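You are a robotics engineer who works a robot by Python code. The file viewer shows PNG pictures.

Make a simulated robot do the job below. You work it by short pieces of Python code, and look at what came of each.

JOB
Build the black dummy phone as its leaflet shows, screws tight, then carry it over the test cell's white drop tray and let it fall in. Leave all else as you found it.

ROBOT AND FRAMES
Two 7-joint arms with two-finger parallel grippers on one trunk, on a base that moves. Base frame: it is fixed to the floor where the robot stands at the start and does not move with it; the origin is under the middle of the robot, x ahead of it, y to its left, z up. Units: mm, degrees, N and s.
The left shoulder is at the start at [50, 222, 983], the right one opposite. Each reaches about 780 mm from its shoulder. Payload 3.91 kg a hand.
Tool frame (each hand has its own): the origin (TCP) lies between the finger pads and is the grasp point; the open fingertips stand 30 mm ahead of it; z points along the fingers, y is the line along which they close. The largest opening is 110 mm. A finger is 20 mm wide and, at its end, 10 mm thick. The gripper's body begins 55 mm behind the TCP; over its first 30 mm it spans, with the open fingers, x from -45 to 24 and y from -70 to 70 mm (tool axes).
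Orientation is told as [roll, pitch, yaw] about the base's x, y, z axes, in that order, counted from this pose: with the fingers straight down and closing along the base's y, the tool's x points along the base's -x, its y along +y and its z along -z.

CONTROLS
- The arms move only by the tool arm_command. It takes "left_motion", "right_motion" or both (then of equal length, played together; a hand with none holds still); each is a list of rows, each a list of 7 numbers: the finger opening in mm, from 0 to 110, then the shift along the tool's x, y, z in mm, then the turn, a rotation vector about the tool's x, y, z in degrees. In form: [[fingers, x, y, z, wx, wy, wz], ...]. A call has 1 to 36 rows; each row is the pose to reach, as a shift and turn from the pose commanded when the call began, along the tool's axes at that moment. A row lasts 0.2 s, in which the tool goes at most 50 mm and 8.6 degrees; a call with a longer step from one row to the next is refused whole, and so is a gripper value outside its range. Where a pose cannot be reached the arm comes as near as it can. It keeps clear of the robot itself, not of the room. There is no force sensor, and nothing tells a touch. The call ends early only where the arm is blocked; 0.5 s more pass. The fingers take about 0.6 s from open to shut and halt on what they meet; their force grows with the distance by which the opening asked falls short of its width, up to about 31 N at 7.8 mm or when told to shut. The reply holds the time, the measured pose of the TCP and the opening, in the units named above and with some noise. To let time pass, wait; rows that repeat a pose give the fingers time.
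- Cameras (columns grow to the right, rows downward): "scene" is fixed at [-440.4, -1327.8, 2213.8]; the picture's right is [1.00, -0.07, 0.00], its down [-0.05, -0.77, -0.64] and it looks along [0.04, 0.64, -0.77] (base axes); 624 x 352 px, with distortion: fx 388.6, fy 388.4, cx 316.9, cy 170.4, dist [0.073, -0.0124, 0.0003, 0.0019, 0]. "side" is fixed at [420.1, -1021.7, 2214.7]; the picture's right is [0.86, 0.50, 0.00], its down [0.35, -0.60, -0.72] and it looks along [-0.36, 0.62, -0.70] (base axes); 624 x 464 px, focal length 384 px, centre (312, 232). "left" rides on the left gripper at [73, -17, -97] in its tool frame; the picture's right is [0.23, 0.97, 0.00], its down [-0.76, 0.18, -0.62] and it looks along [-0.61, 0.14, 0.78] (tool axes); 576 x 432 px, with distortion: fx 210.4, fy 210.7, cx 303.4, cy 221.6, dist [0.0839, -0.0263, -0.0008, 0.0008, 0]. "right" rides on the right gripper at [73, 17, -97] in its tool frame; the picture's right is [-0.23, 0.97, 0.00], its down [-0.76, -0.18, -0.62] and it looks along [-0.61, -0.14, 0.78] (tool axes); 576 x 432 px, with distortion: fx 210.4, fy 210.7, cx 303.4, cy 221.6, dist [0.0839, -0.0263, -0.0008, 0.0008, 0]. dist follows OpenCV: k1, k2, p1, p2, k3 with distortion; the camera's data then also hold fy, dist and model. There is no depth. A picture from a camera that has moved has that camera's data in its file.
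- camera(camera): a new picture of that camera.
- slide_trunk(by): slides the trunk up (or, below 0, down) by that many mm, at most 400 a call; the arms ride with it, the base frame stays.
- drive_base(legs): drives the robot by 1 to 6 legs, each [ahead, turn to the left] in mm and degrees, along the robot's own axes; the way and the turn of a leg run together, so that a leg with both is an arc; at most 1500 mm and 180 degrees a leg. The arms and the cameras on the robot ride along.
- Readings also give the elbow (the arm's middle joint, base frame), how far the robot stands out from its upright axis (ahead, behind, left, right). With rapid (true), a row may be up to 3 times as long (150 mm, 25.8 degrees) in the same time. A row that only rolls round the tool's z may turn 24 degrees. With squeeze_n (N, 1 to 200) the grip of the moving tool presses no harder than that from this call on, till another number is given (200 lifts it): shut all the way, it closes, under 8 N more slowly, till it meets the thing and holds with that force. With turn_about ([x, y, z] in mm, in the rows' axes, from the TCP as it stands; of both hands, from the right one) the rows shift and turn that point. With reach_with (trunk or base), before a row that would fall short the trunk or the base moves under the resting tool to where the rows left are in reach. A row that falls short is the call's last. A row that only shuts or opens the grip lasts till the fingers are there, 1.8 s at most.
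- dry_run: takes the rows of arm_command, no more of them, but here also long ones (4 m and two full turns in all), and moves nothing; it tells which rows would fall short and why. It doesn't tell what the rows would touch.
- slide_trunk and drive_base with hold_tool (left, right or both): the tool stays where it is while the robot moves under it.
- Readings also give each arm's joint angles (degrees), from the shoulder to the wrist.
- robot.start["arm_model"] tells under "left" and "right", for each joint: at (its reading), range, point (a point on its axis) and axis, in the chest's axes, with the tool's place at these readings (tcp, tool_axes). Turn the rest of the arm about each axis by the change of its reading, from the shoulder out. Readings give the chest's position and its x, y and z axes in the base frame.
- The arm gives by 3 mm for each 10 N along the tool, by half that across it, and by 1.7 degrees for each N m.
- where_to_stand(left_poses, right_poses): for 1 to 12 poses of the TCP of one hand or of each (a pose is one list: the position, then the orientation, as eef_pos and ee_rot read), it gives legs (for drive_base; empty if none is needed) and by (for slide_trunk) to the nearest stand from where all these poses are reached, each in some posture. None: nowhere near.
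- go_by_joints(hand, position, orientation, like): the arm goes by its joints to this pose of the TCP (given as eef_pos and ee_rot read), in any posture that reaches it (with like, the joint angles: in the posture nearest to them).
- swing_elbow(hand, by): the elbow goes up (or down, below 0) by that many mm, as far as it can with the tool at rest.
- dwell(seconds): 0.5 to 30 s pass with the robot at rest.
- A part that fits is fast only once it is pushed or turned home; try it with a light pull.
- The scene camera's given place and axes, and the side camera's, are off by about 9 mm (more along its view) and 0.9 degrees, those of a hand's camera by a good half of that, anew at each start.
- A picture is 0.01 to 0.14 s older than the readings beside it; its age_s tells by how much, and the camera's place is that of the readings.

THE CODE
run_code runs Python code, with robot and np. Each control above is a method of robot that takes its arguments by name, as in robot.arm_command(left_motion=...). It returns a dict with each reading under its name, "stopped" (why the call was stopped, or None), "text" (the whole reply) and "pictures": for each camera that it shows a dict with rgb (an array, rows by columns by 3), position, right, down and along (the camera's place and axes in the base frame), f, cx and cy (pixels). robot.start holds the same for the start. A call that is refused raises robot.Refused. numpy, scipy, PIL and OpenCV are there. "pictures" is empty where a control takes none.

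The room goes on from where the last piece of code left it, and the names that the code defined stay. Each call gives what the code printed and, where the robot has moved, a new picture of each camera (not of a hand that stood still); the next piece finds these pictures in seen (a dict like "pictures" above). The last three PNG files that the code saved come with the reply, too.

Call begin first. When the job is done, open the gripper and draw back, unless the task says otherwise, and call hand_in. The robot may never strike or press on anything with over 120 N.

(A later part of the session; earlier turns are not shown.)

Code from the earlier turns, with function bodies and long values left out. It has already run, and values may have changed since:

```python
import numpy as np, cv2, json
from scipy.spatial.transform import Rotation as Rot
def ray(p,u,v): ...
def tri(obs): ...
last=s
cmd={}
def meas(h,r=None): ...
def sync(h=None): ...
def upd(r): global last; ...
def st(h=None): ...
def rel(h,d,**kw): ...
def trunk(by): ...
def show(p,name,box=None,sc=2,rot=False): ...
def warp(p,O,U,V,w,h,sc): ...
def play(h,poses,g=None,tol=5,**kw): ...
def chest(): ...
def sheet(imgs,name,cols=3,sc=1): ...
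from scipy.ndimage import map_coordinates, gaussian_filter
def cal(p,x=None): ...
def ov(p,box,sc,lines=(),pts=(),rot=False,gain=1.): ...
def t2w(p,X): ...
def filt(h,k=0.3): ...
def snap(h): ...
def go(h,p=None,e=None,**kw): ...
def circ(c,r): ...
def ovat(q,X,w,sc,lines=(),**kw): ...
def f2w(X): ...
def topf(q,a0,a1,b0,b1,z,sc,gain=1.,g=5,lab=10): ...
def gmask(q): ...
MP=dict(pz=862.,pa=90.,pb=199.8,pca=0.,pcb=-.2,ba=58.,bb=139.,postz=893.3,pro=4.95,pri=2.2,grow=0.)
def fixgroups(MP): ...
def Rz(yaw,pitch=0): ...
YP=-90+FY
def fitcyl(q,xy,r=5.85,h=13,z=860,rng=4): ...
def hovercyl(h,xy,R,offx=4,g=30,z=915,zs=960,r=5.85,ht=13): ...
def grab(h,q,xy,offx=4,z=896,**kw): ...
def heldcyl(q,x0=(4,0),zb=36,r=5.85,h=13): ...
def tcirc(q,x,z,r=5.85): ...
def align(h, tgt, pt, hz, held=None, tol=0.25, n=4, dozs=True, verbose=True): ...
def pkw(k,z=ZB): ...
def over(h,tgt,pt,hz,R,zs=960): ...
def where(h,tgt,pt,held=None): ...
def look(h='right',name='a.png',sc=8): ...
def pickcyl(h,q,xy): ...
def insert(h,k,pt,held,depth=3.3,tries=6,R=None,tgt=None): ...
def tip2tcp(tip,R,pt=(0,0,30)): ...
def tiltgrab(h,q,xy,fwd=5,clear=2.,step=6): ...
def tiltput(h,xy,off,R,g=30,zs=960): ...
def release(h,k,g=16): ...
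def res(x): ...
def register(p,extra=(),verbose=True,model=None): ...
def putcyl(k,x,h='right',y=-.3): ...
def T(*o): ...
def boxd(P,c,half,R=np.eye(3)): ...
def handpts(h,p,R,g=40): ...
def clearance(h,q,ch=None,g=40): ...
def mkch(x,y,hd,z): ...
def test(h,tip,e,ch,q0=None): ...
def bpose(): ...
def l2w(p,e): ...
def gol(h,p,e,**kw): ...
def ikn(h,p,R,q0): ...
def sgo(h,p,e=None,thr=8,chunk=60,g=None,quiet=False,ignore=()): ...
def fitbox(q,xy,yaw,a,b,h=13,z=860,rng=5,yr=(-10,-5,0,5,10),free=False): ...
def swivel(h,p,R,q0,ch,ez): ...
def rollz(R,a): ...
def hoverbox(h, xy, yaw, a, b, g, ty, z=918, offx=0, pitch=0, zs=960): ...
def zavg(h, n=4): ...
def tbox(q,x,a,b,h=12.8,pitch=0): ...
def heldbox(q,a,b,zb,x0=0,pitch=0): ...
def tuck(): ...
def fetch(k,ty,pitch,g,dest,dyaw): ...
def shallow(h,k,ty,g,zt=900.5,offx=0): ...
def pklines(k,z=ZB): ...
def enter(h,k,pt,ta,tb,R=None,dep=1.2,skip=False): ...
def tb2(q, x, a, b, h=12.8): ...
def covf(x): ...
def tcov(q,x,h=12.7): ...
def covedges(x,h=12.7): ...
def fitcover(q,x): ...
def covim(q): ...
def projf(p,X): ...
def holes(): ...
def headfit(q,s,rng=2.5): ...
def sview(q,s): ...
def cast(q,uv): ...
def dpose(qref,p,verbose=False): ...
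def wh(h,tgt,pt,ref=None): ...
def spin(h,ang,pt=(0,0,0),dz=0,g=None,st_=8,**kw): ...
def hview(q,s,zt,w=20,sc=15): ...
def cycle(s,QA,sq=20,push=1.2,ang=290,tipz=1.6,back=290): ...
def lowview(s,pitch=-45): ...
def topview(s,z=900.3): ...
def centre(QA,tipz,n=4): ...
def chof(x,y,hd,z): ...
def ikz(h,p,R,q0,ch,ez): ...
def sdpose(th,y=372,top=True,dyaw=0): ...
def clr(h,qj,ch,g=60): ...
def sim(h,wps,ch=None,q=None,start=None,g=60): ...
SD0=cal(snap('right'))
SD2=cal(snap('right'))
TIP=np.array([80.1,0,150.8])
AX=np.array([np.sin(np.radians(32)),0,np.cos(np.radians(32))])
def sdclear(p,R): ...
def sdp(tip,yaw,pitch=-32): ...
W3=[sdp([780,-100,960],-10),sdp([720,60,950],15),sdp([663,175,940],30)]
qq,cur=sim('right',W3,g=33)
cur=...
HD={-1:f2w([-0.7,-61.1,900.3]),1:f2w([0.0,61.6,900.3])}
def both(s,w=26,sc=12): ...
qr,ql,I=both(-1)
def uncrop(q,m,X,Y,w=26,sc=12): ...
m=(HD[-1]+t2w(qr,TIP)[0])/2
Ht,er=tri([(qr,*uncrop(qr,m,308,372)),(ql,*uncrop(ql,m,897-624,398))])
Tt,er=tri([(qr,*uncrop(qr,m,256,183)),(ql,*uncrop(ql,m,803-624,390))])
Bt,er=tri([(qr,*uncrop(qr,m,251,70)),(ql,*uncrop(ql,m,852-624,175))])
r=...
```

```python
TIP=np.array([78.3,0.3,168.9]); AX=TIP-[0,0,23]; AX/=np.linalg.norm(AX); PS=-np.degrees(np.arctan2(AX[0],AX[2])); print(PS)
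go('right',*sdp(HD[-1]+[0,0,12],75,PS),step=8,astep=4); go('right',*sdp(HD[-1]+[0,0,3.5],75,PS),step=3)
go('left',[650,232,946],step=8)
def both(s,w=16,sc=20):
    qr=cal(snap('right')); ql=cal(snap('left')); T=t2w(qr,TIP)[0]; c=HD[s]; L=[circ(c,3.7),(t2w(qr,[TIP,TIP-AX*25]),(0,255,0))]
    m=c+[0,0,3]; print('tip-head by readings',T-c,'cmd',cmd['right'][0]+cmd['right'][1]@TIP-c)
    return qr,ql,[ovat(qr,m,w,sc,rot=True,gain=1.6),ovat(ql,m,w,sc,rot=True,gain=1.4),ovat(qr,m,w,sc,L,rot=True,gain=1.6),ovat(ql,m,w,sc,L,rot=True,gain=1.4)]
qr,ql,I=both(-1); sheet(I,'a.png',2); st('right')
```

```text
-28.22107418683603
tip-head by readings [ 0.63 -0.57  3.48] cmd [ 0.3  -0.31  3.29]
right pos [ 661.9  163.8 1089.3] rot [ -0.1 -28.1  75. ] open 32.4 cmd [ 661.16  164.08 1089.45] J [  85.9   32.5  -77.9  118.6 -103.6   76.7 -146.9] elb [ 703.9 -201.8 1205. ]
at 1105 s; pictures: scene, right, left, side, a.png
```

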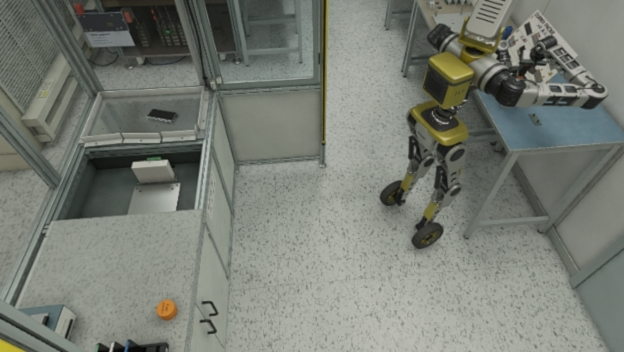

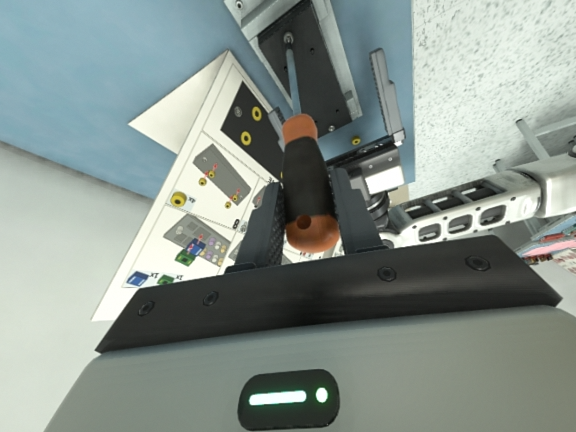

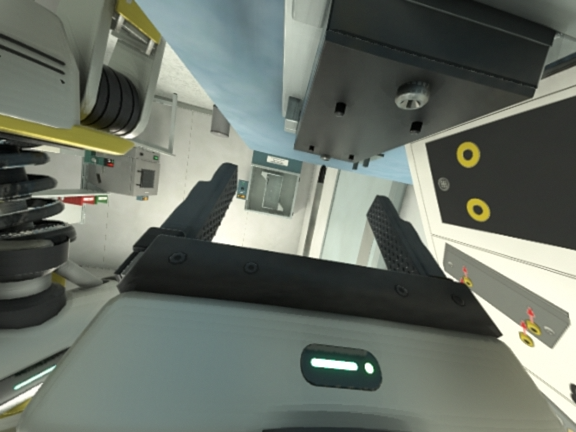

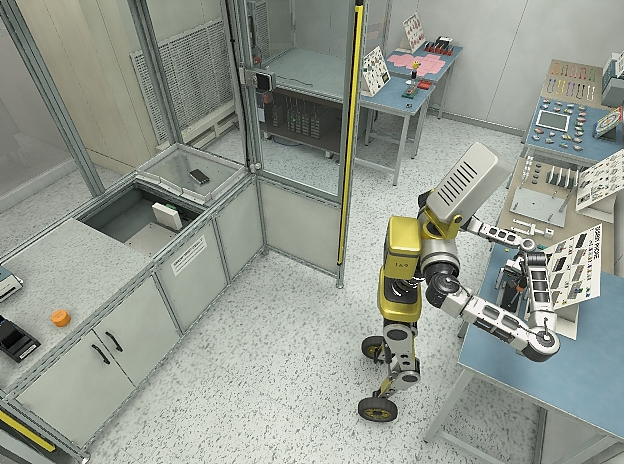

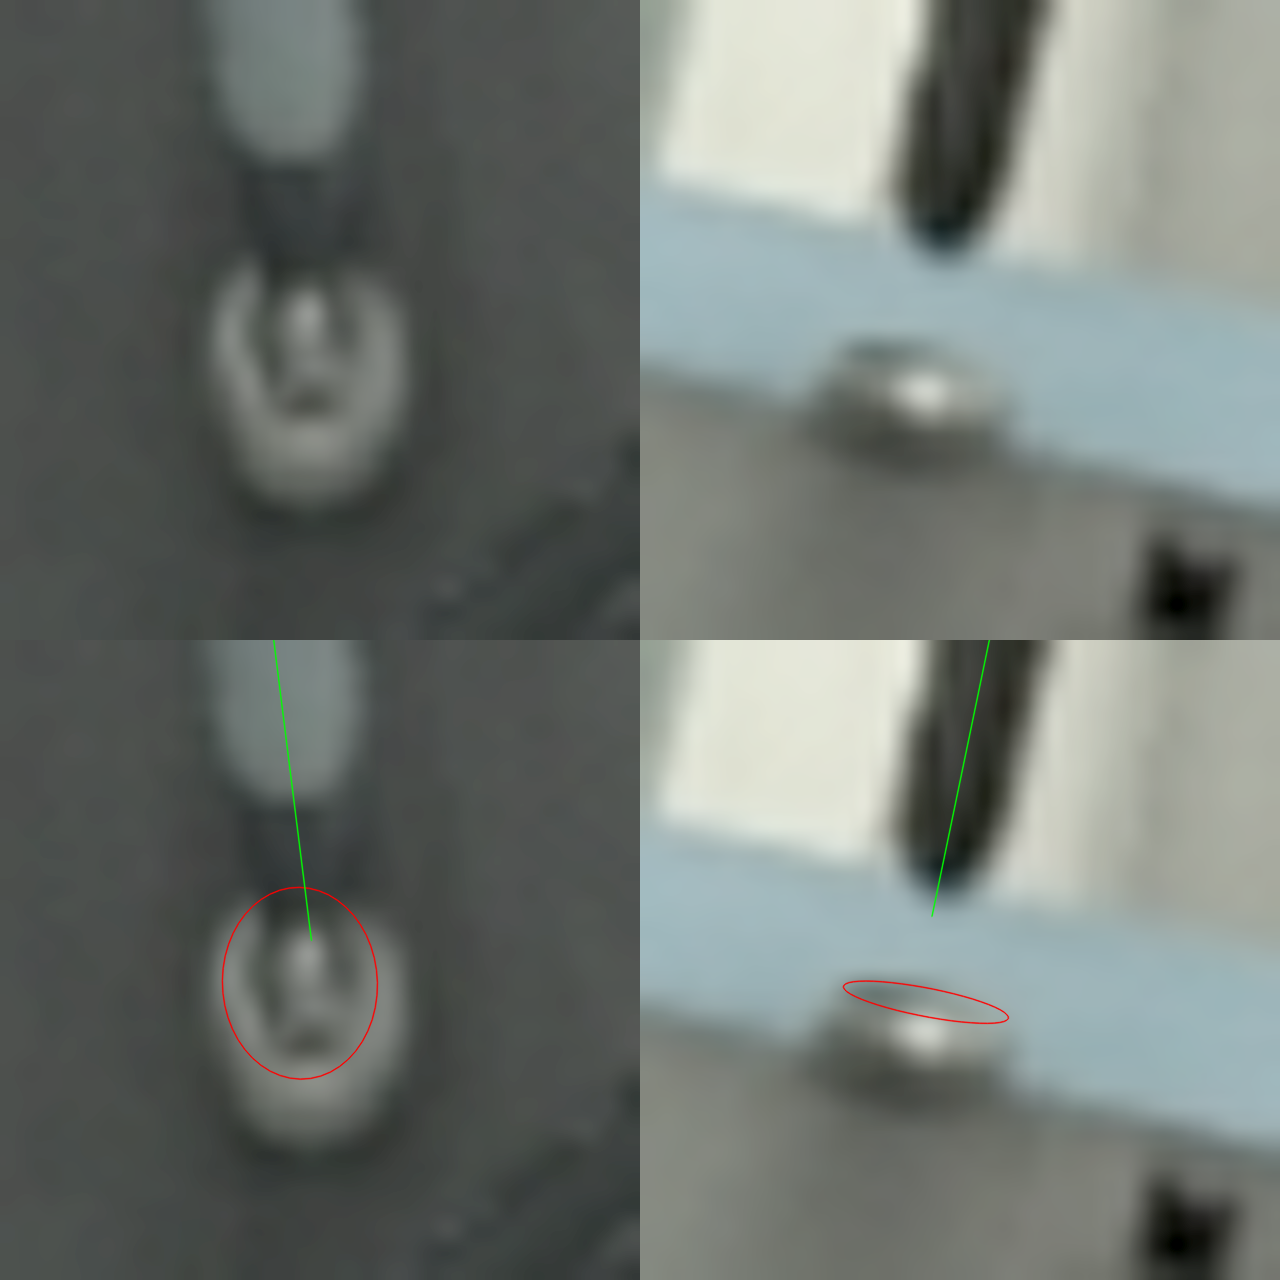

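```python
def bitfeat(ql,Tguess):
    # rectified side picture (x-z plane through the screw), find shaft centre and the end of the black part
    sc=8; c=np.array(Tguess); im=warp(ql,c+[8,0,30],[-1,0,0],[0,0,-1],16,36,sc).astype(float).mean(2)
    band=im[int(17*sc):int(22*sc)].mean(0); w=np.clip(np.percentile(band,85)-band-25,0,None); xc=(w*np.arange(len(w))).sum()/w.sum()
    col=im[:,int(xc)-8:int(xc)+9].mean(1); g=-np.gradient(gaussian_filter(col,4)); g[:4*sc]=0; g[24*sc:]=0; k=np.argmax(g); ks=np.arange(k-6,k+7); kk=(ks*g[ks].clip(0)**2).sum()/(g[ks].clip(0)**2).sum()
    return c[0]+8-xc/sc, c[2]+30-kk/sc
QL=ql
def look(s,img=False):
    pl=snap('left'); q=dict(QL); q['rgb']=pl['rgb']; x,z=bitfeat(q,HD[s]); c=cmd['right'][0]+cmd['right'][1]@TIP-HD[s]
    R=meas('right')[1]; lag=Rot.from_matrix(R@cmd['right'][1].T).as_rotvec(degrees=True)
    print('bit x %.2f z %.2f | cmd'%(x-HD[s][0],z-HD[s][2]-15.5),c,'rotlag',lag,'read',meas('right')[0]-cmd['right'][0],last['right_opening'])
    return ovat(q,HD[s]+[0,0,6],18,11,rot=True,gain=1.4)
I=[look(-1)]
for i in range(6):
    rel('right',[0,0,-1.5],step=.8); I.append(look(-1))
sheet(I,'a.png',4)
```

```text
bit x -0.26 z 4.51 | cmd [ 0.3  -0.31  3.29] rotlag [-0.06 -0.02 -0.02] read [ 0.74 -0.28 -0.15] 32.4
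bit x -0.25 z 3.10 | cmd [ 0.3  -0.31  1.79] rotlag [-0.06 -0.02 -0.02] read [ 0.54 -1.08  1.35] 32.4
bit x 0.01 z 0.60 | cmd [ 0.3  -0.31  0.29] rotlag [-0.06 -0.02 -0.02] read [ 1.04  0.82 -0.75] 32.4
bit x -0.12 z -0.61 | cmd [ 0.3  -0.31 -1.21] rotlag [-0.06 -0.02 -0.02] read [ 1.64 -1.58 -0.25] 32.4
bit x -0.25 z -1.41 | cmd [ 0.3  -0.31 -2.71] rotlag [0.06 0.04 0.03] read [ 0.94 -0.68  0.45] 32.4
bit x -0.37 z -1.89 | cmd [ 0.3  -0.31 -4.21] rotlag [0.16 0.01 0.03] read [ 0.74 -0.38  1.55] 32.4
bit x -0.35 z -2.03 | cmd [ 0.3  -0.31 -5.71] rotlag [ 0.14 -0.07 -0.02] read [-0.26  0.42  3.15] 32.2
at 1109 s; pictures: scene, right, side, a.png
```

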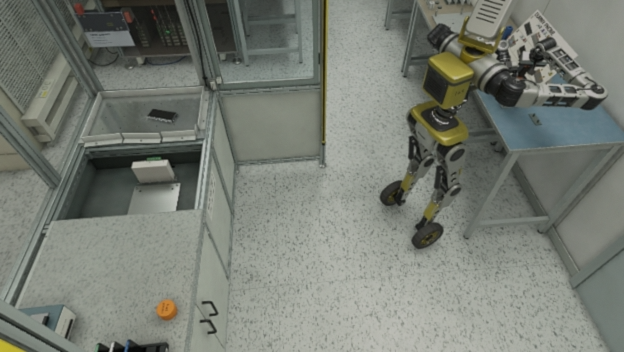

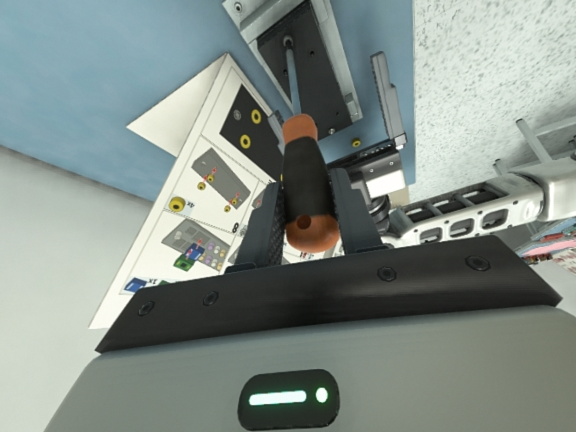

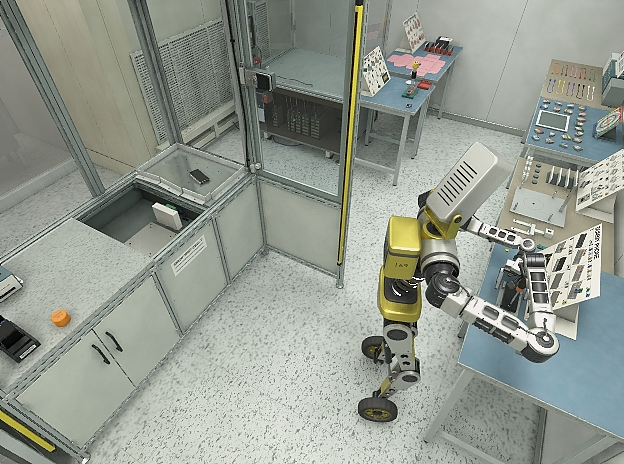

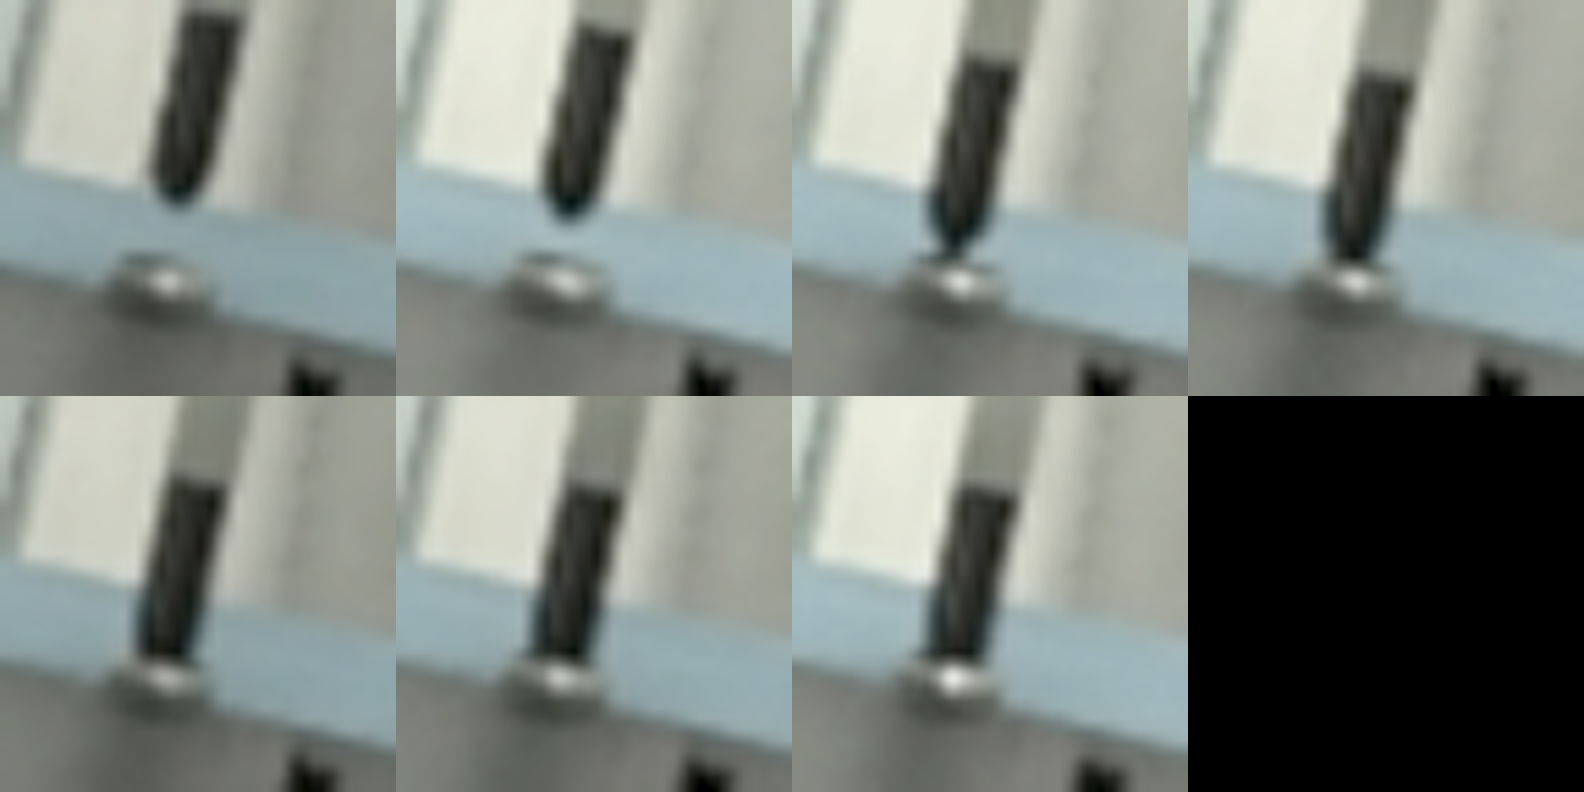

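```python
def turn(ang,h='right',st_=2.7):
    p0,R0=cmd[h]; c=p0+R0@TIP; n=int(np.ceil(abs(ang)/st_)); P=[]
    for i in range(1,n+1):
        R=Rot.from_euler('z',-ang*i/n,degrees=True).as_matrix()@R0; P.append((c-R@TIP,R))
    play(h,P,tol=12)
G0=cv2.cvtColor(SD2['rgb'],cv2.COLOR_RGB2GRAY)
def inhand():
    p=snap('right'); g=cv2.cvtColor(p['rgb'],cv2.COLOR_RGB2GRAY); out=[]
    for (u,v,w) in[(303,222,11),(298,133,11)]:
        r=cv2.matchTemplate(cv2.resize(p['rgb'][v-w-12:v+w+12,u-w-12:u+w+12],None,fx=6,fy=6,interpolation=cv2.INTER_CUBIC),cv2.resize(SD2['rgb'][v-w:v+w,u-w:u+w],None,fx=6,fy=6,interpolation=cv2.INTER_CUBIC),cv2.TM_CCOEFF_NORMED)
        k=np.unravel_index(r.argmax(),r.shape); out+=[k[1]/6-12,k[0]/6-12]
    print('   hole du,dv / neck du,dv',np.array(out)); return p
I=[]; inhand()
for i in range(6):
    turn(8); I.append(look(-1)); inhand()
sheet(I,'a.png',3); st('right')
```

```text
hole du,dv / neck du,dv [ 0.17 -0.17  0.    0.33]
bit x -0.34 z -2.22 | cmd [ 0.3  -0.31 -5.71] rotlag [ 0.44 -0.13 -0.17] read [ 0.15 -2.15  3.25] 32.4
   hole du,dv / neck du,dv [0.17 0.   0.17 0.33]
bit x -0.23 z -2.26 | cmd [ 0.3  -0.31 -5.71] rotlag [ 0.41 -0.19  0.03] read [-0.72 -1.    3.35] 32.4
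   hole du,dv / neck du,dv [0.17 0.   0.5  0.17]
bit x -0.28 z -2.00 | cmd [ 0.3  -0.31 -5.71] rotlag [ 0.31 -0.18  0.23] read [-0.39 -0.04  2.45] 32.4
   hole du,dv / neck du,dv [0.17 0.   0.5  0.17]
bit x -0.30 z -2.15 | cmd [ 0.3  -0.31 -5.71] rotlag [ 0.41 -0.23  0.48] read [-0.3  -0.64  2.75] 32.3
   hole du,dv / neck du,dv [ 0.17 -0.17  0.5   0.17]
bit x -0.25 z -1.98 | cmd [ 0.3  -0.31 -5.71] rotlag [ 0.32 -0.21  0.18] read [-1.35  0.02  3.65] 32.3
   hole du,dv / neck du,dv [ 0.17 -0.17  0.17  0.33]
bit x -0.24 z -2.00 | cmd [ 0.3  -0.31 -5.71] rotlag [ 0.28 -0.25 -0.02] read [-0.37 -0.15  2.95] 32.3
   hole du,dv / neck du,dv [ 0.17 -0.33  0.    0.33]
right pos [ 654.   169.3 1083.4] rot [  0.1 -28.5  26.9] open 32.3 cmd [ 654.37  169.45 1080.45] J [  88.1   18.5  -82.1  118.4 -117.    98.6  -89.4] elb [ 705.9 -127.9 1213.6]
at 1115 s; pictures: scene, right, side, a.png
```

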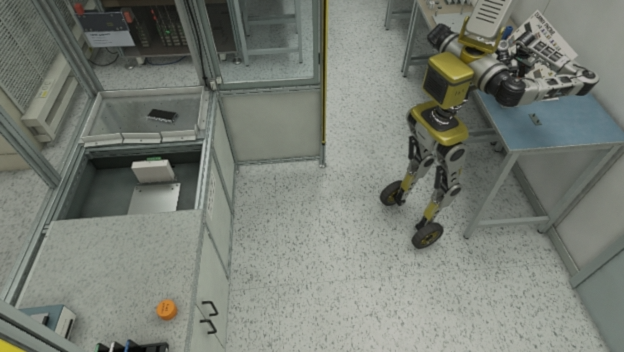

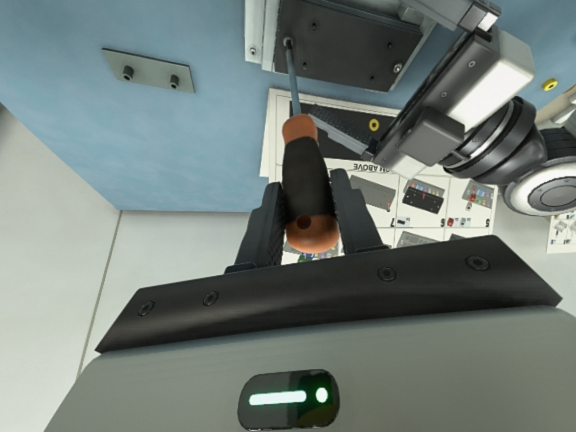

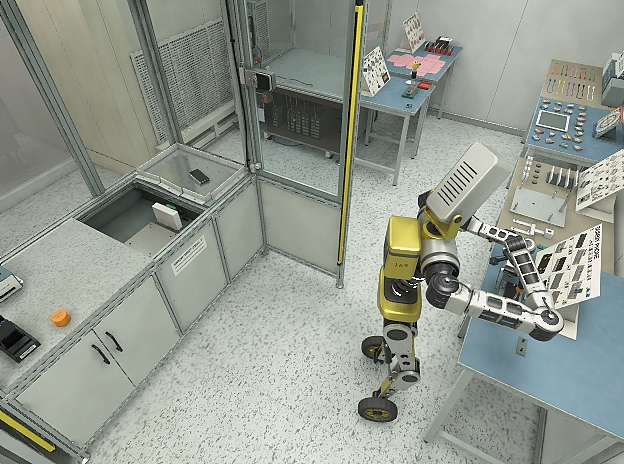

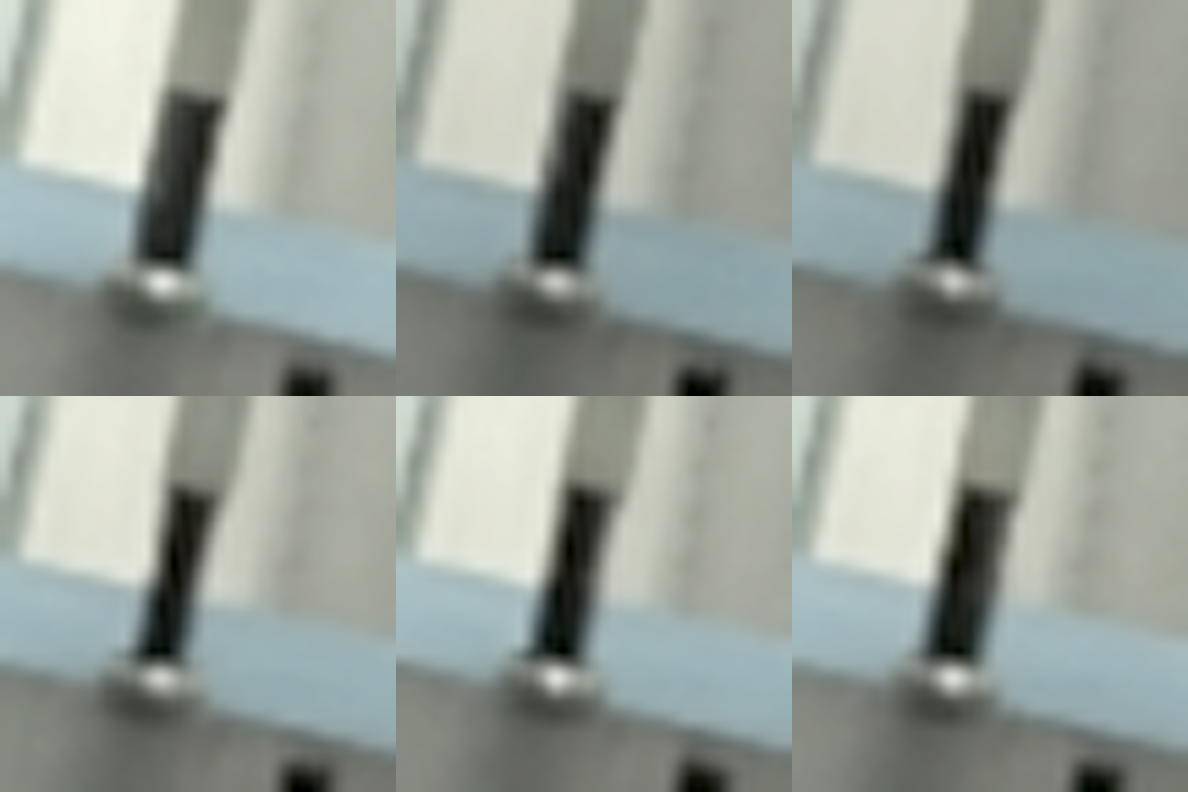

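```python
I=[]
for i in range(6):
    turn(8); I.append(look(-1)); inhand()
sheet(I,'a.png',3); st('right')
```

```text
bit x -0.14 z -2.41 | cmd [ 0.3  -0.31 -5.71] rotlag [ 0.16 -0.32 -0.17] read [-0.47  0.29  2.15] 32.3
   hole du,dv / neck du,dv [ 0.33 -0.33  0.    0.33]
bit x 0.05 z -2.98 | cmd [ 0.3  -0.31 -5.71] rotlag [ 0.1  -0.24  0.13] read [-1.57  1.06  1.05] 32.3
   hole du,dv / neck du,dv [ 0.33 -0.33  0.    0.33]
bit x -0.49 z -3.53 | cmd [ 0.3  -0.31 -5.71] rotlag [ 0.41 -0.13  0.72] read [-0.58 -0.11  1.85] 32.3
   hole du,dv / neck du,dv [ 0.33 -0.17 -0.17  0.33]
bit x -0.44 z -3.16 | cmd [ 0.3  -0.31 -5.71] rotlag [ 0.22 -0.17  0.42] read [-0.18 -0.29  1.55] 32.3
   hole du,dv / neck du,dv [ 0.33 -0.17  0.    0.33]
bit x -0.64 z -3.40 | cmd [ 0.3  -0.31 -5.71] rotlag [0.26 0.09 0.72] read [-1.1   0.44  0.95] 32.3
   hole du,dv / neck du,dv [ 0.33  0.   -0.17  0.33]
bit x -0.38 z -3.12 | cmd [ 0.3  -0.31 -5.71] rotlag [-0.04 -0.25  2.13] read [-0.62  0.11  3.35] 32.5
   hole du,dv / neck du,dv [-1.33  0.5  -0.17  0.17]
right pos [ 653.2  178.2 1083.8] rot [  0.  -28.4 -18.9] open 32.5 cmd [ 653.82  178.09 1080.45] J [ 107.2    3.4 -100.9  100.9  -94.5   97.8  -44.4] elb [ 674.   -54.8 1307.5]
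at 1120 s; pictures: scene, right, side, a.png
```

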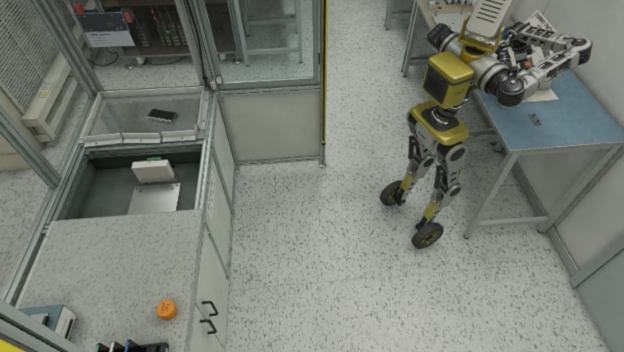

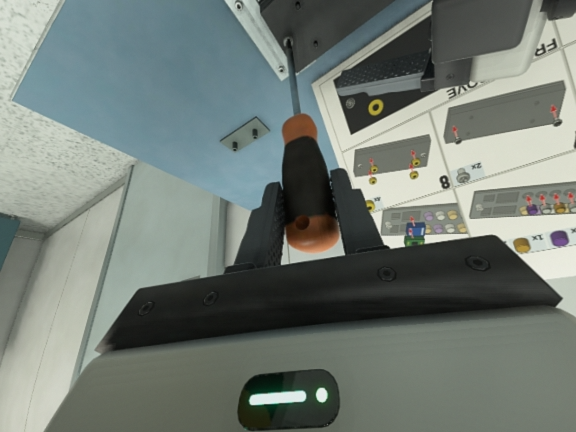

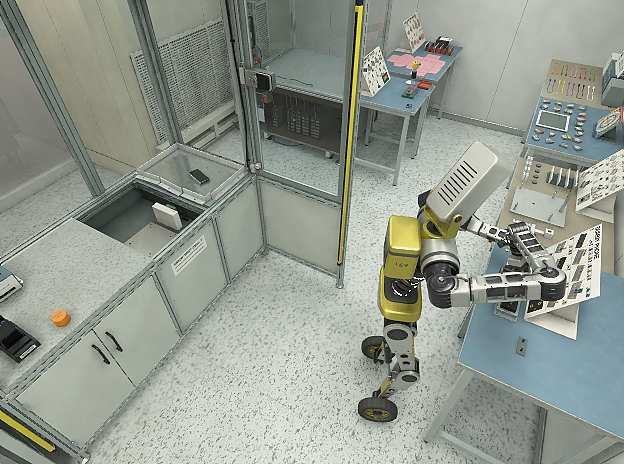

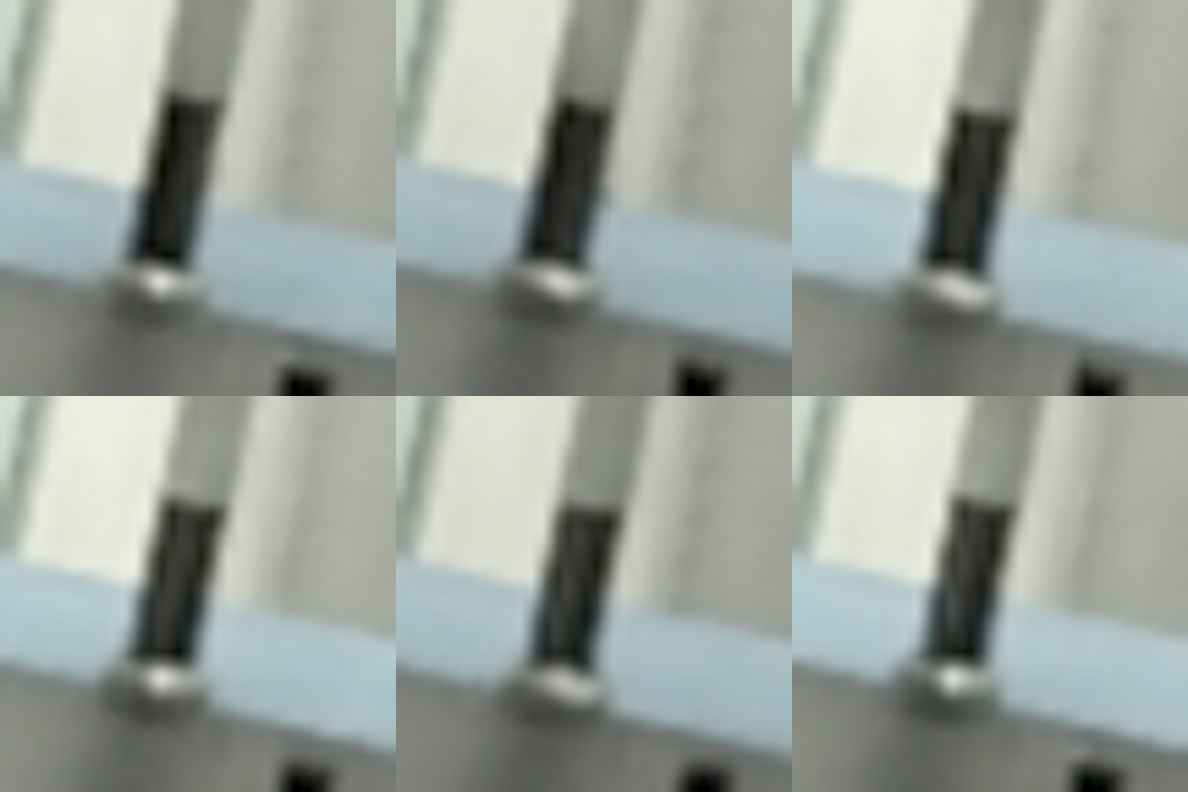

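```python
turn(-3.5); look(-1); inhand()
rel('right',[0,0,5],step=1.2); look(-1); rel('right',[0,0,22],step=5); look(-1); inhand()
go('left',[645,340,975],step=15); sgo('left',[630,450,1000],Rz(-85,-55),thr=15)
filt('right'); go('right',*sdp(HD[-1]+[0,0,35],40,PS),step=10); 
# look straight down on the screw: the camera is 115 mm behind the shaft
R=Rz(60,PS+22); campos=R@np.array([73,17,-97.]); tgt=HD[-1]+[0,0,0]
p=np.array([tgt[0]-campos[0],tgt[1]-campos[1],925-(R@TIP)[2]]); print(p,p+R@TIP,p+campos,sdclear(p,R))
```

```text
bit x -0.49 z -3.15 | cmd [ 0.3  -0.31 -5.71] rotlag [ 0.14 -0.31 -0.48] read [-0.31 -0.97  2.35] 32.5
   hole du,dv / neck du,dv [-1.33  0.5  -0.17  0.17]
bit x -0.64 z 0.52 | cmd [ 0.3  -0.31 -0.71] rotlag [ 0.29 -0.15 -0.13] read [0.39 0.73 0.25] 32.5
bit x -4.98 z 8.22 | cmd [ 0.3  -0.31 21.29] rotlag [-0.09  0.71  0.24] read [ 0.59 -0.47  1.55] 32.5
   hole du,dv / neck du,dv [-1.33  0.67 -0.17  0.17]
[ 629.49  450.12 1000.18] [  50.5   42.   -34.8   61.3  108.  -105.   -92.3] [(94, 'hand', 'panel'), (110, 'hand', 'table'), (123, 'hand', 'gus1')] [ 347.97  497.37 1089.42]
[ 719.76  238.15 1101.39] [689.73 186.74 925.  ] [ 663.5   174.7  1189.91] [(65, 'panel'), (65, 'table')]
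at 1130 s; pictures: scene, right, left, side
```

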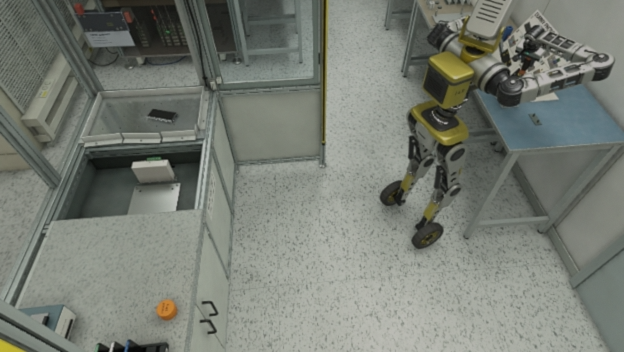

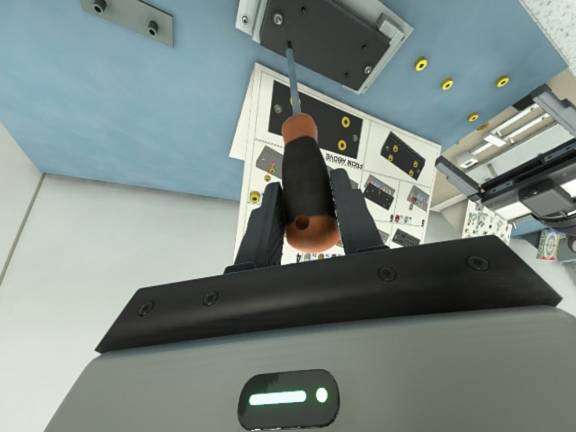

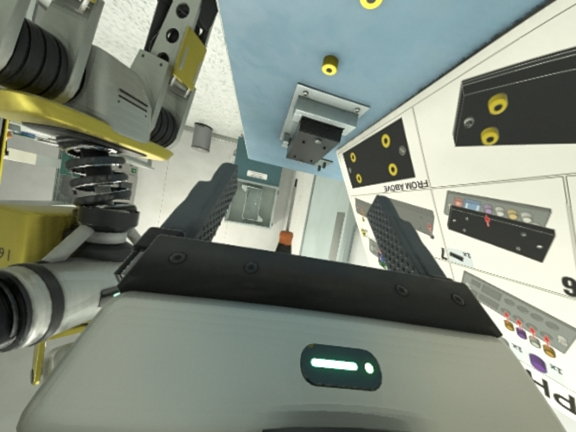

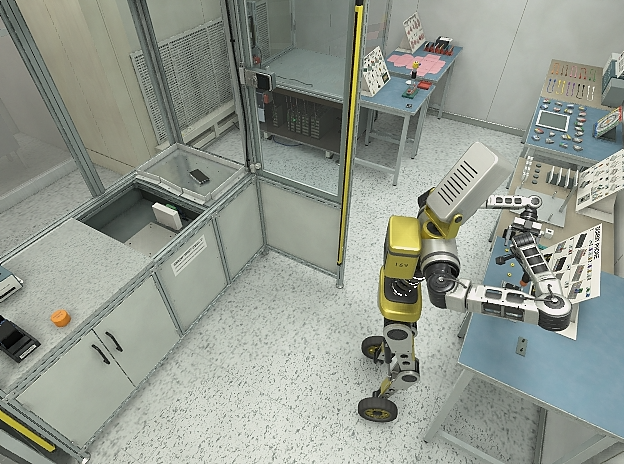

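```python
qq2,cur=sim('right',[sdp(HD[1]+[0,0,25],25,PS)]+[sdp(HD[1],y,PS) for y in(25,0,-15,-30)],g=33)
qq,cur=sim('left',[([650,400,965],Rz(-90,-60)),([650,354,946],Rz(-90,-60))],g=100)
print(chest()[0])
```

```text
[ 653.27  292.53 1111.15] [ 106.   -4.  -96.   87. -102.   83.  -90.] elb [ 658.  -20. 1304.] (162, 'hand', 'gus2') err 0
[ 653.27  292.53 1086.15] [ 104.   -4.  -98.   88. -104.   81.  -89.] elb [ 660.  -18. 1291.] (153, 'hand', 'gus2') err 0
[ 652.12  297.1  1086.15] [ 104.  -13.  -99.   76. -100.   91.  -70.] elb [ 636.   20. 1289.] (157, 'hand', 'gus2') err 0
[ 652.41  299.92 1086.15] [103. -18. -99.  67. -98.  97. -61.] elb [ 619.   41. 1283.] (162, 'hand', 'panel') err 0
[ 653.43  302.58 1086.15] [100. -23. -96.  56. -99. 104. -53.] elb [ 603.   60. 1265.] (155, 'hand', 'panel') err 0
[650, 400, 965] [  50.   34.  -37.   55.  107. -104.  -98.] elb [ 377.  471. 1070.] (57, 'hand', 'panel') err 0
[650, 354, 946] [ 44.  32. -38.  64. 107. -98. -93.] elb [ 367.  461. 1049.] (44, 'hand', 'table') err 0
[ 280.2   26.2 1222.3]
at 1130 s; pictures: none, as the robot has not moved
```

```python
sgo('right',*sdp(HD[1]+[0,0,35],28,PS),thr=15); go('right',*sdp(HD[1]+[0,0,14],28,PS),step=8)
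sgo('left',[650,400,965],Rz(-90,-60),thr=15); sgo('left',[650,354,944],Rz(-90,-60),thr=15)
go('right',*sdp(HD[1]+[0,0,4],28,PS),step=3)
qr,ql,I=both(1); sheet(I,'a.png',2); st('right')
```

```text
[ 653.17  291.81 1121.04] [ 107.    -2.6  -94.8   88.6 -101.1   82.3  -93.3] [(176, 'hand', 'gus2'), (180, 'hand', 'panel'), (232, 'wrist', 'gus2')] [ 660.38  -26.12 1307.32]
[650.03 400.15 965.36] [  50.2   34.4  -38.6   55.5  108.7 -103.6  -97.6] [(56, 'hand', 'panel'), (63, 'hand', 'table'), (96, 'hand', 'gus1')] [ 376.65  472.69 1070.31]
[649.55 353.7  944.06] [ 44.7  32.8 -38.9  63.9 107.5 -97.7 -93.4] [(41, 'hand', 'table'), (46, 'hand', 'panel'), (89, 'wrist', 'panel')] [ 367.94  461.45 1048.3 ]
tip-head by readings [ 0.29 -0.71  4.93] cmd [ 0.11 -0.23  4.26]
right pos [ 652.3  290.4 1090.9] rot [  0.  -28.5  28. ] open 32.5 cmd [ 653.17  291.54 1090.37] J [ 104.5   -3.   -97.7   89.4 -104.1   80.1  -91.3] elb [ 665.1  -22.9 1290.7]
at 1137 s; pictures: scene, right, left, side, a.png
```

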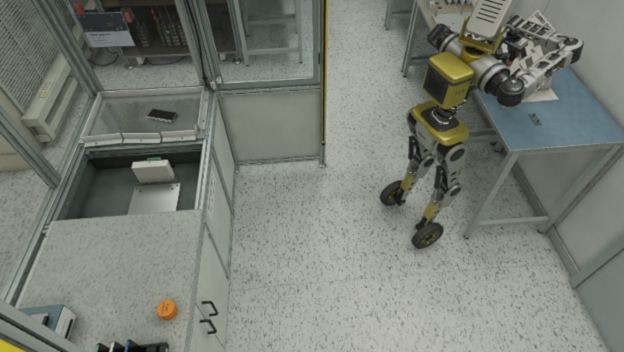

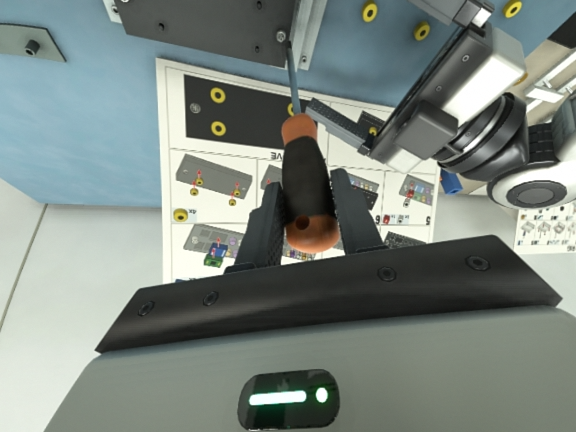

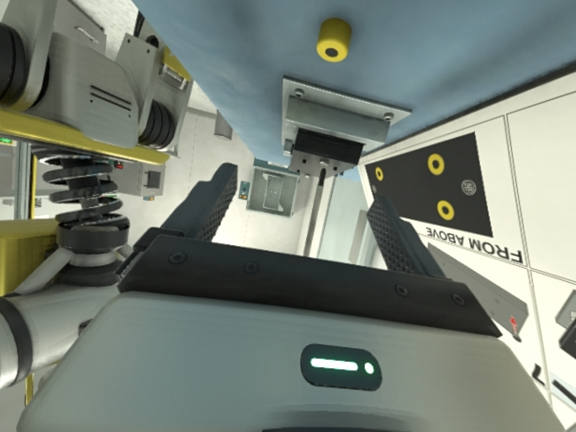

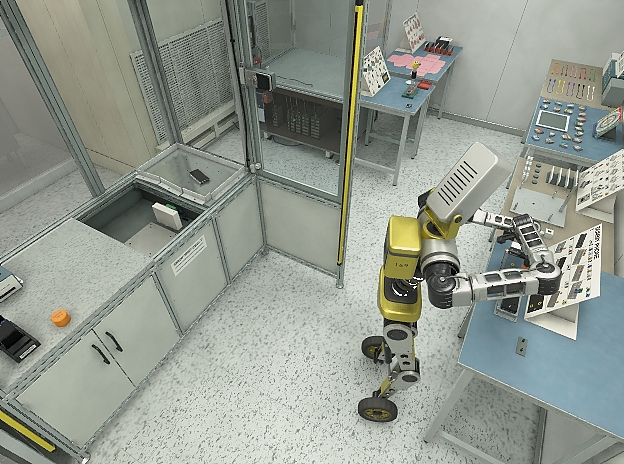

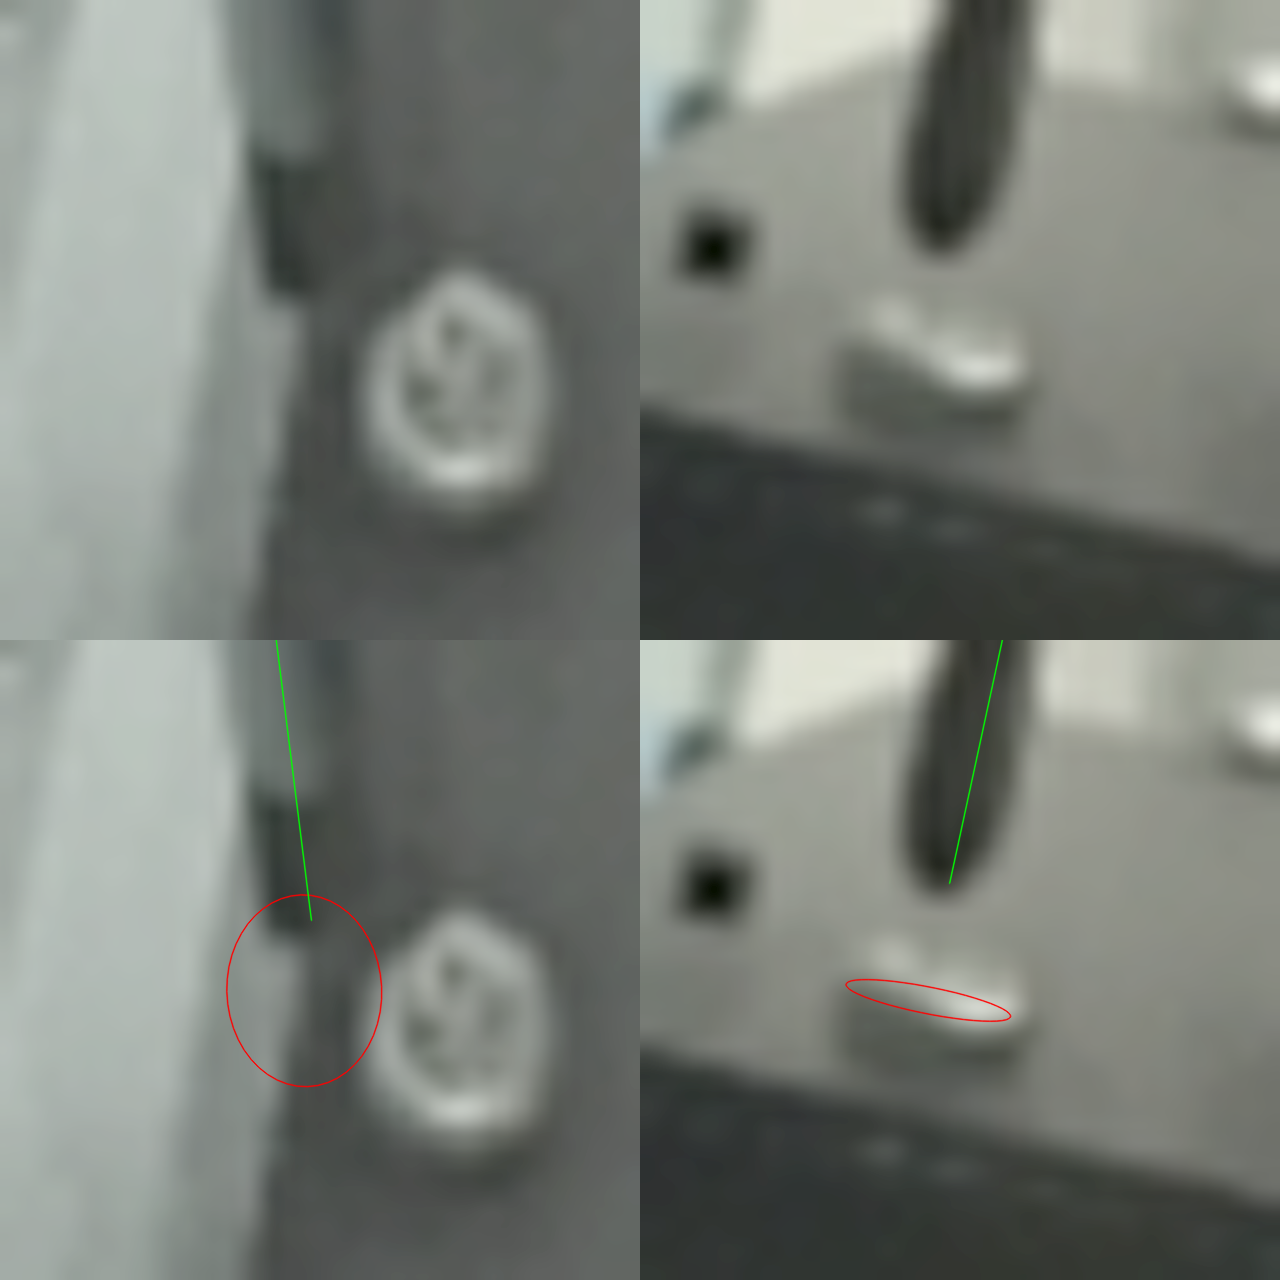

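```python
rel('right',[0,0,10],step=5)
def fxlines():
    L=[(f2w([[-29,-70,896],[29,-70,896],[29,70,896],[-29,70,896],[-29,-70,896]]),(0,255,0))]
    return L+[circ(HD[1],4),circ(HD[-1],4)]+[circ(f2w([a,b,900]),2) for a in(-16.2,16.2) for b in(-40.3,40.3)]
def fxpts(q):
    return [(f2w(P),(255,255,0)) for name,(P,N),pol,mi,w,occl in fixgroups(MP)]
print([g[0] for g in fixgroups(MP)])
im=ov(qr,(80,0,400,110),4.5,fxlines(),pts=np.vstack([f2w(g[1][0])[::2] for g in fixgroups(MP)]),rot=True,gain=1.4)
im2=ov(ql,(260,60,430,200),6,fxlines(),pts=np.vstack([f2w(g[1][0])[::2] for g in fixgroups(MP)]),rot=True,gain=1.4)
show(im,'a.png',sc=1); show(im2,'b.png',sc=1)
```

```text
['plate']
at 1138 s; pictures: scene, right, side, a.png, b.png
```

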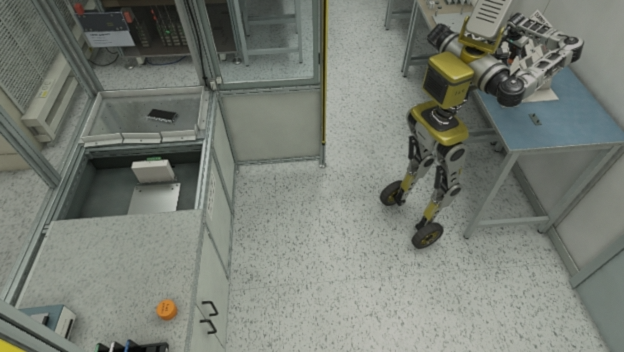

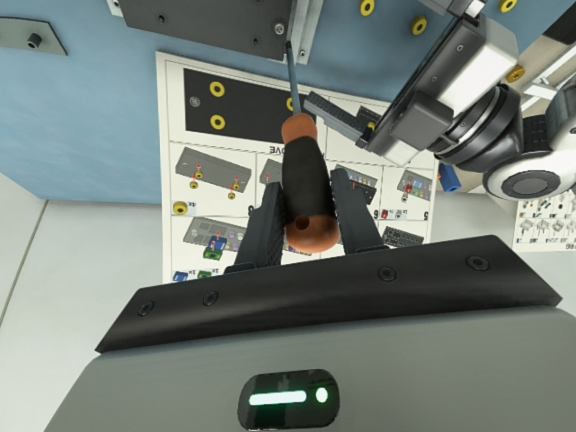

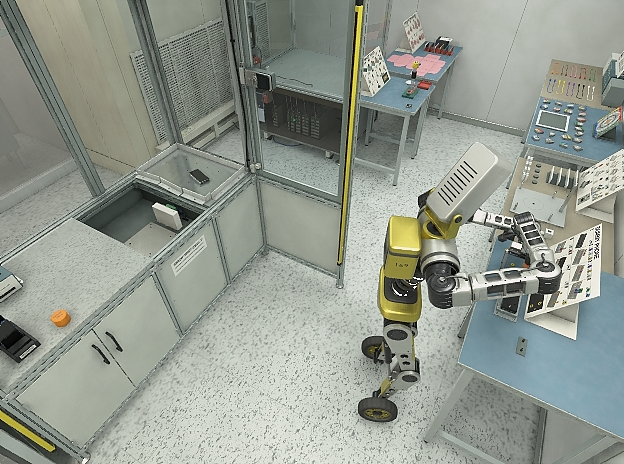

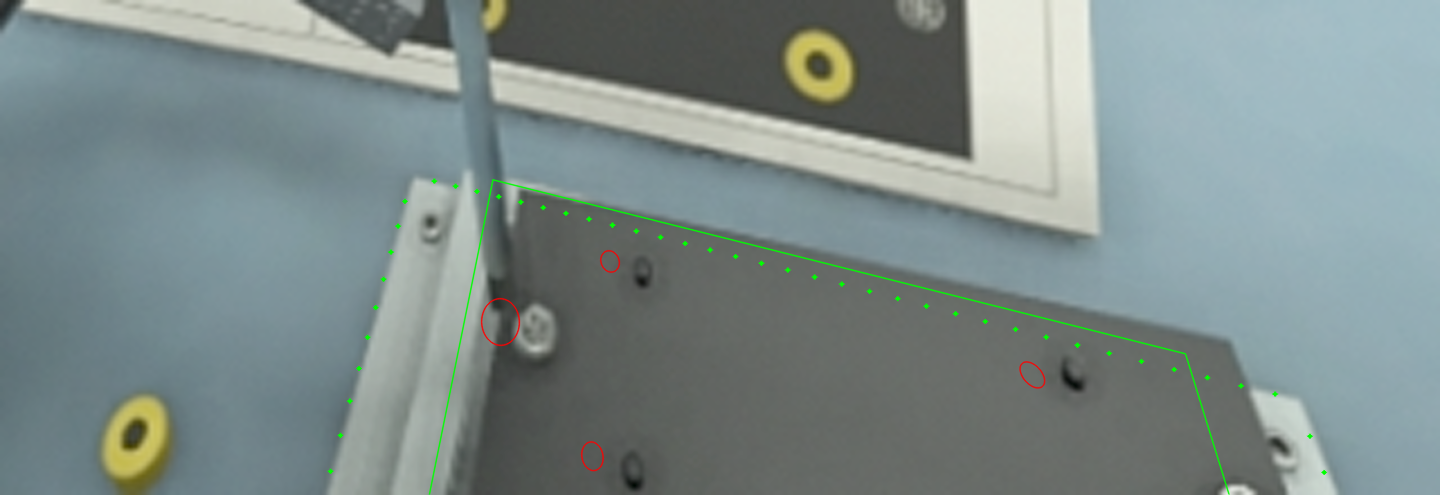

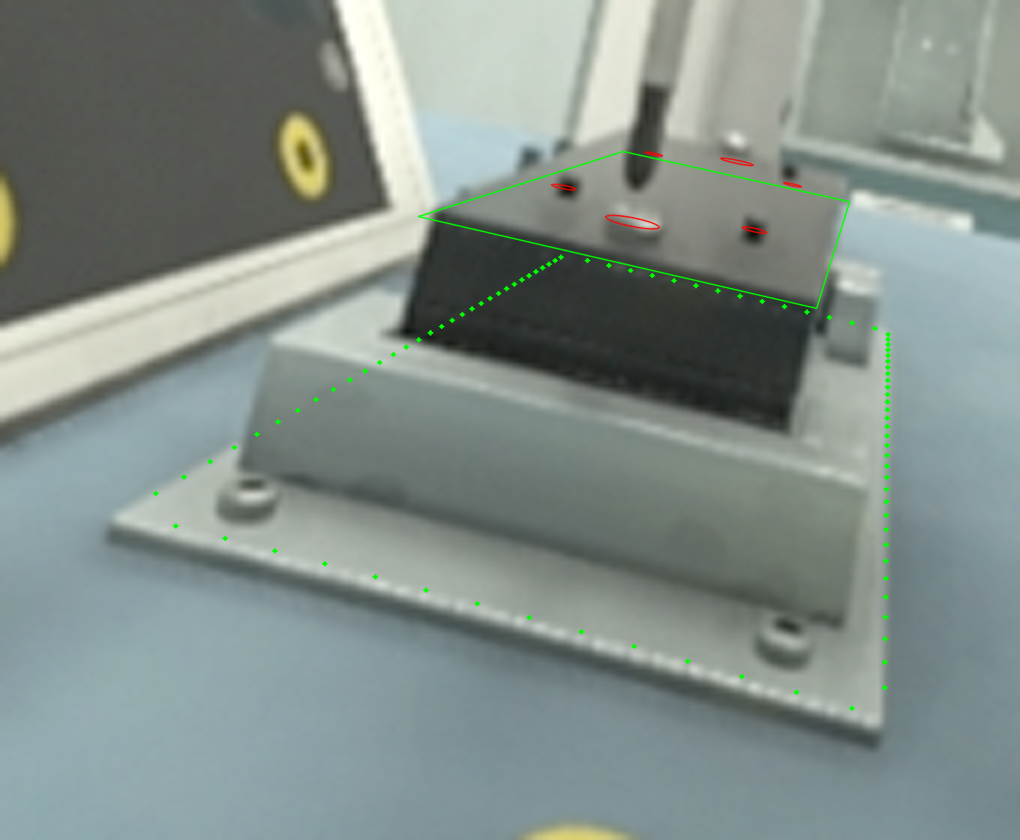

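```python
sgo('right',*sdp([663,290,950],28,PS),thr=15,quiet=True); sgo('right',*sdp([700,90,960],25,PS),thr=15,quiet=True); sgo('right',*sdp([740,-40,960],10,PS),thr=15)
sgo('left',[650,370,985],Rz(-90,-45),thr=15,quiet=True); sgo('left',[600,240,960],Rz(-10,-40),thr=15)
qa=register(snap('left'))
sgo('left',[663,230,965],Rz(YP),thr=15); qb=register(snap('left'))
show(ov(qa,(130,30,480,230),4,fxlines(),rot=True,gain=1.5),'a.png',sc=1); show(topf(qb,-45,45,-95,95,898,7,1.5,g=10,lab=20),'b.png',sc=1)
```

```text
[ 729.36  -42.19 1145.83] [114.9  62.1 -95.  132.9 -97.9  90.6 -98.4] [(217, 'hand', 'panel'), (270, 'wrist', 'panel'), (282, 'hand', 'table')] [ 635.66 -345.03 1284.04]
[600.06 240.09 960.36] [ 23.   36.3 -47.2 135.1  24.4 -82.   32.9] [(95, 'hand', 'table'), (142, 'wrist', 'table'), (148, 'hand', 'panel')] [285.91 444.3  995.94]
reg [ 0.23 -0.03  1.    0.01 -0.02 -0.01 -0.36  0.07] n 113 mad 0.12 tcp [600.58 240.04 961.8 ]
[663.36 230.24 965.12] [  64.1   19.8  -69.7   95.4   66.1 -102.3  -42.6] [(49, 'hand', 'panel'), (83, 'hand', 'gus2'), (105, 'hand', 'table')] [ 456.85  425.07 1101.8 ]
reg [-1.42  0.65  0.4   0.02  0.04  0.02 -0.26  0.03] n 116 mad 0.09 tcp [662.88 230.25 965.19]
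at 1158 s; pictures: scene, right, left, side, a.png, b.png
```

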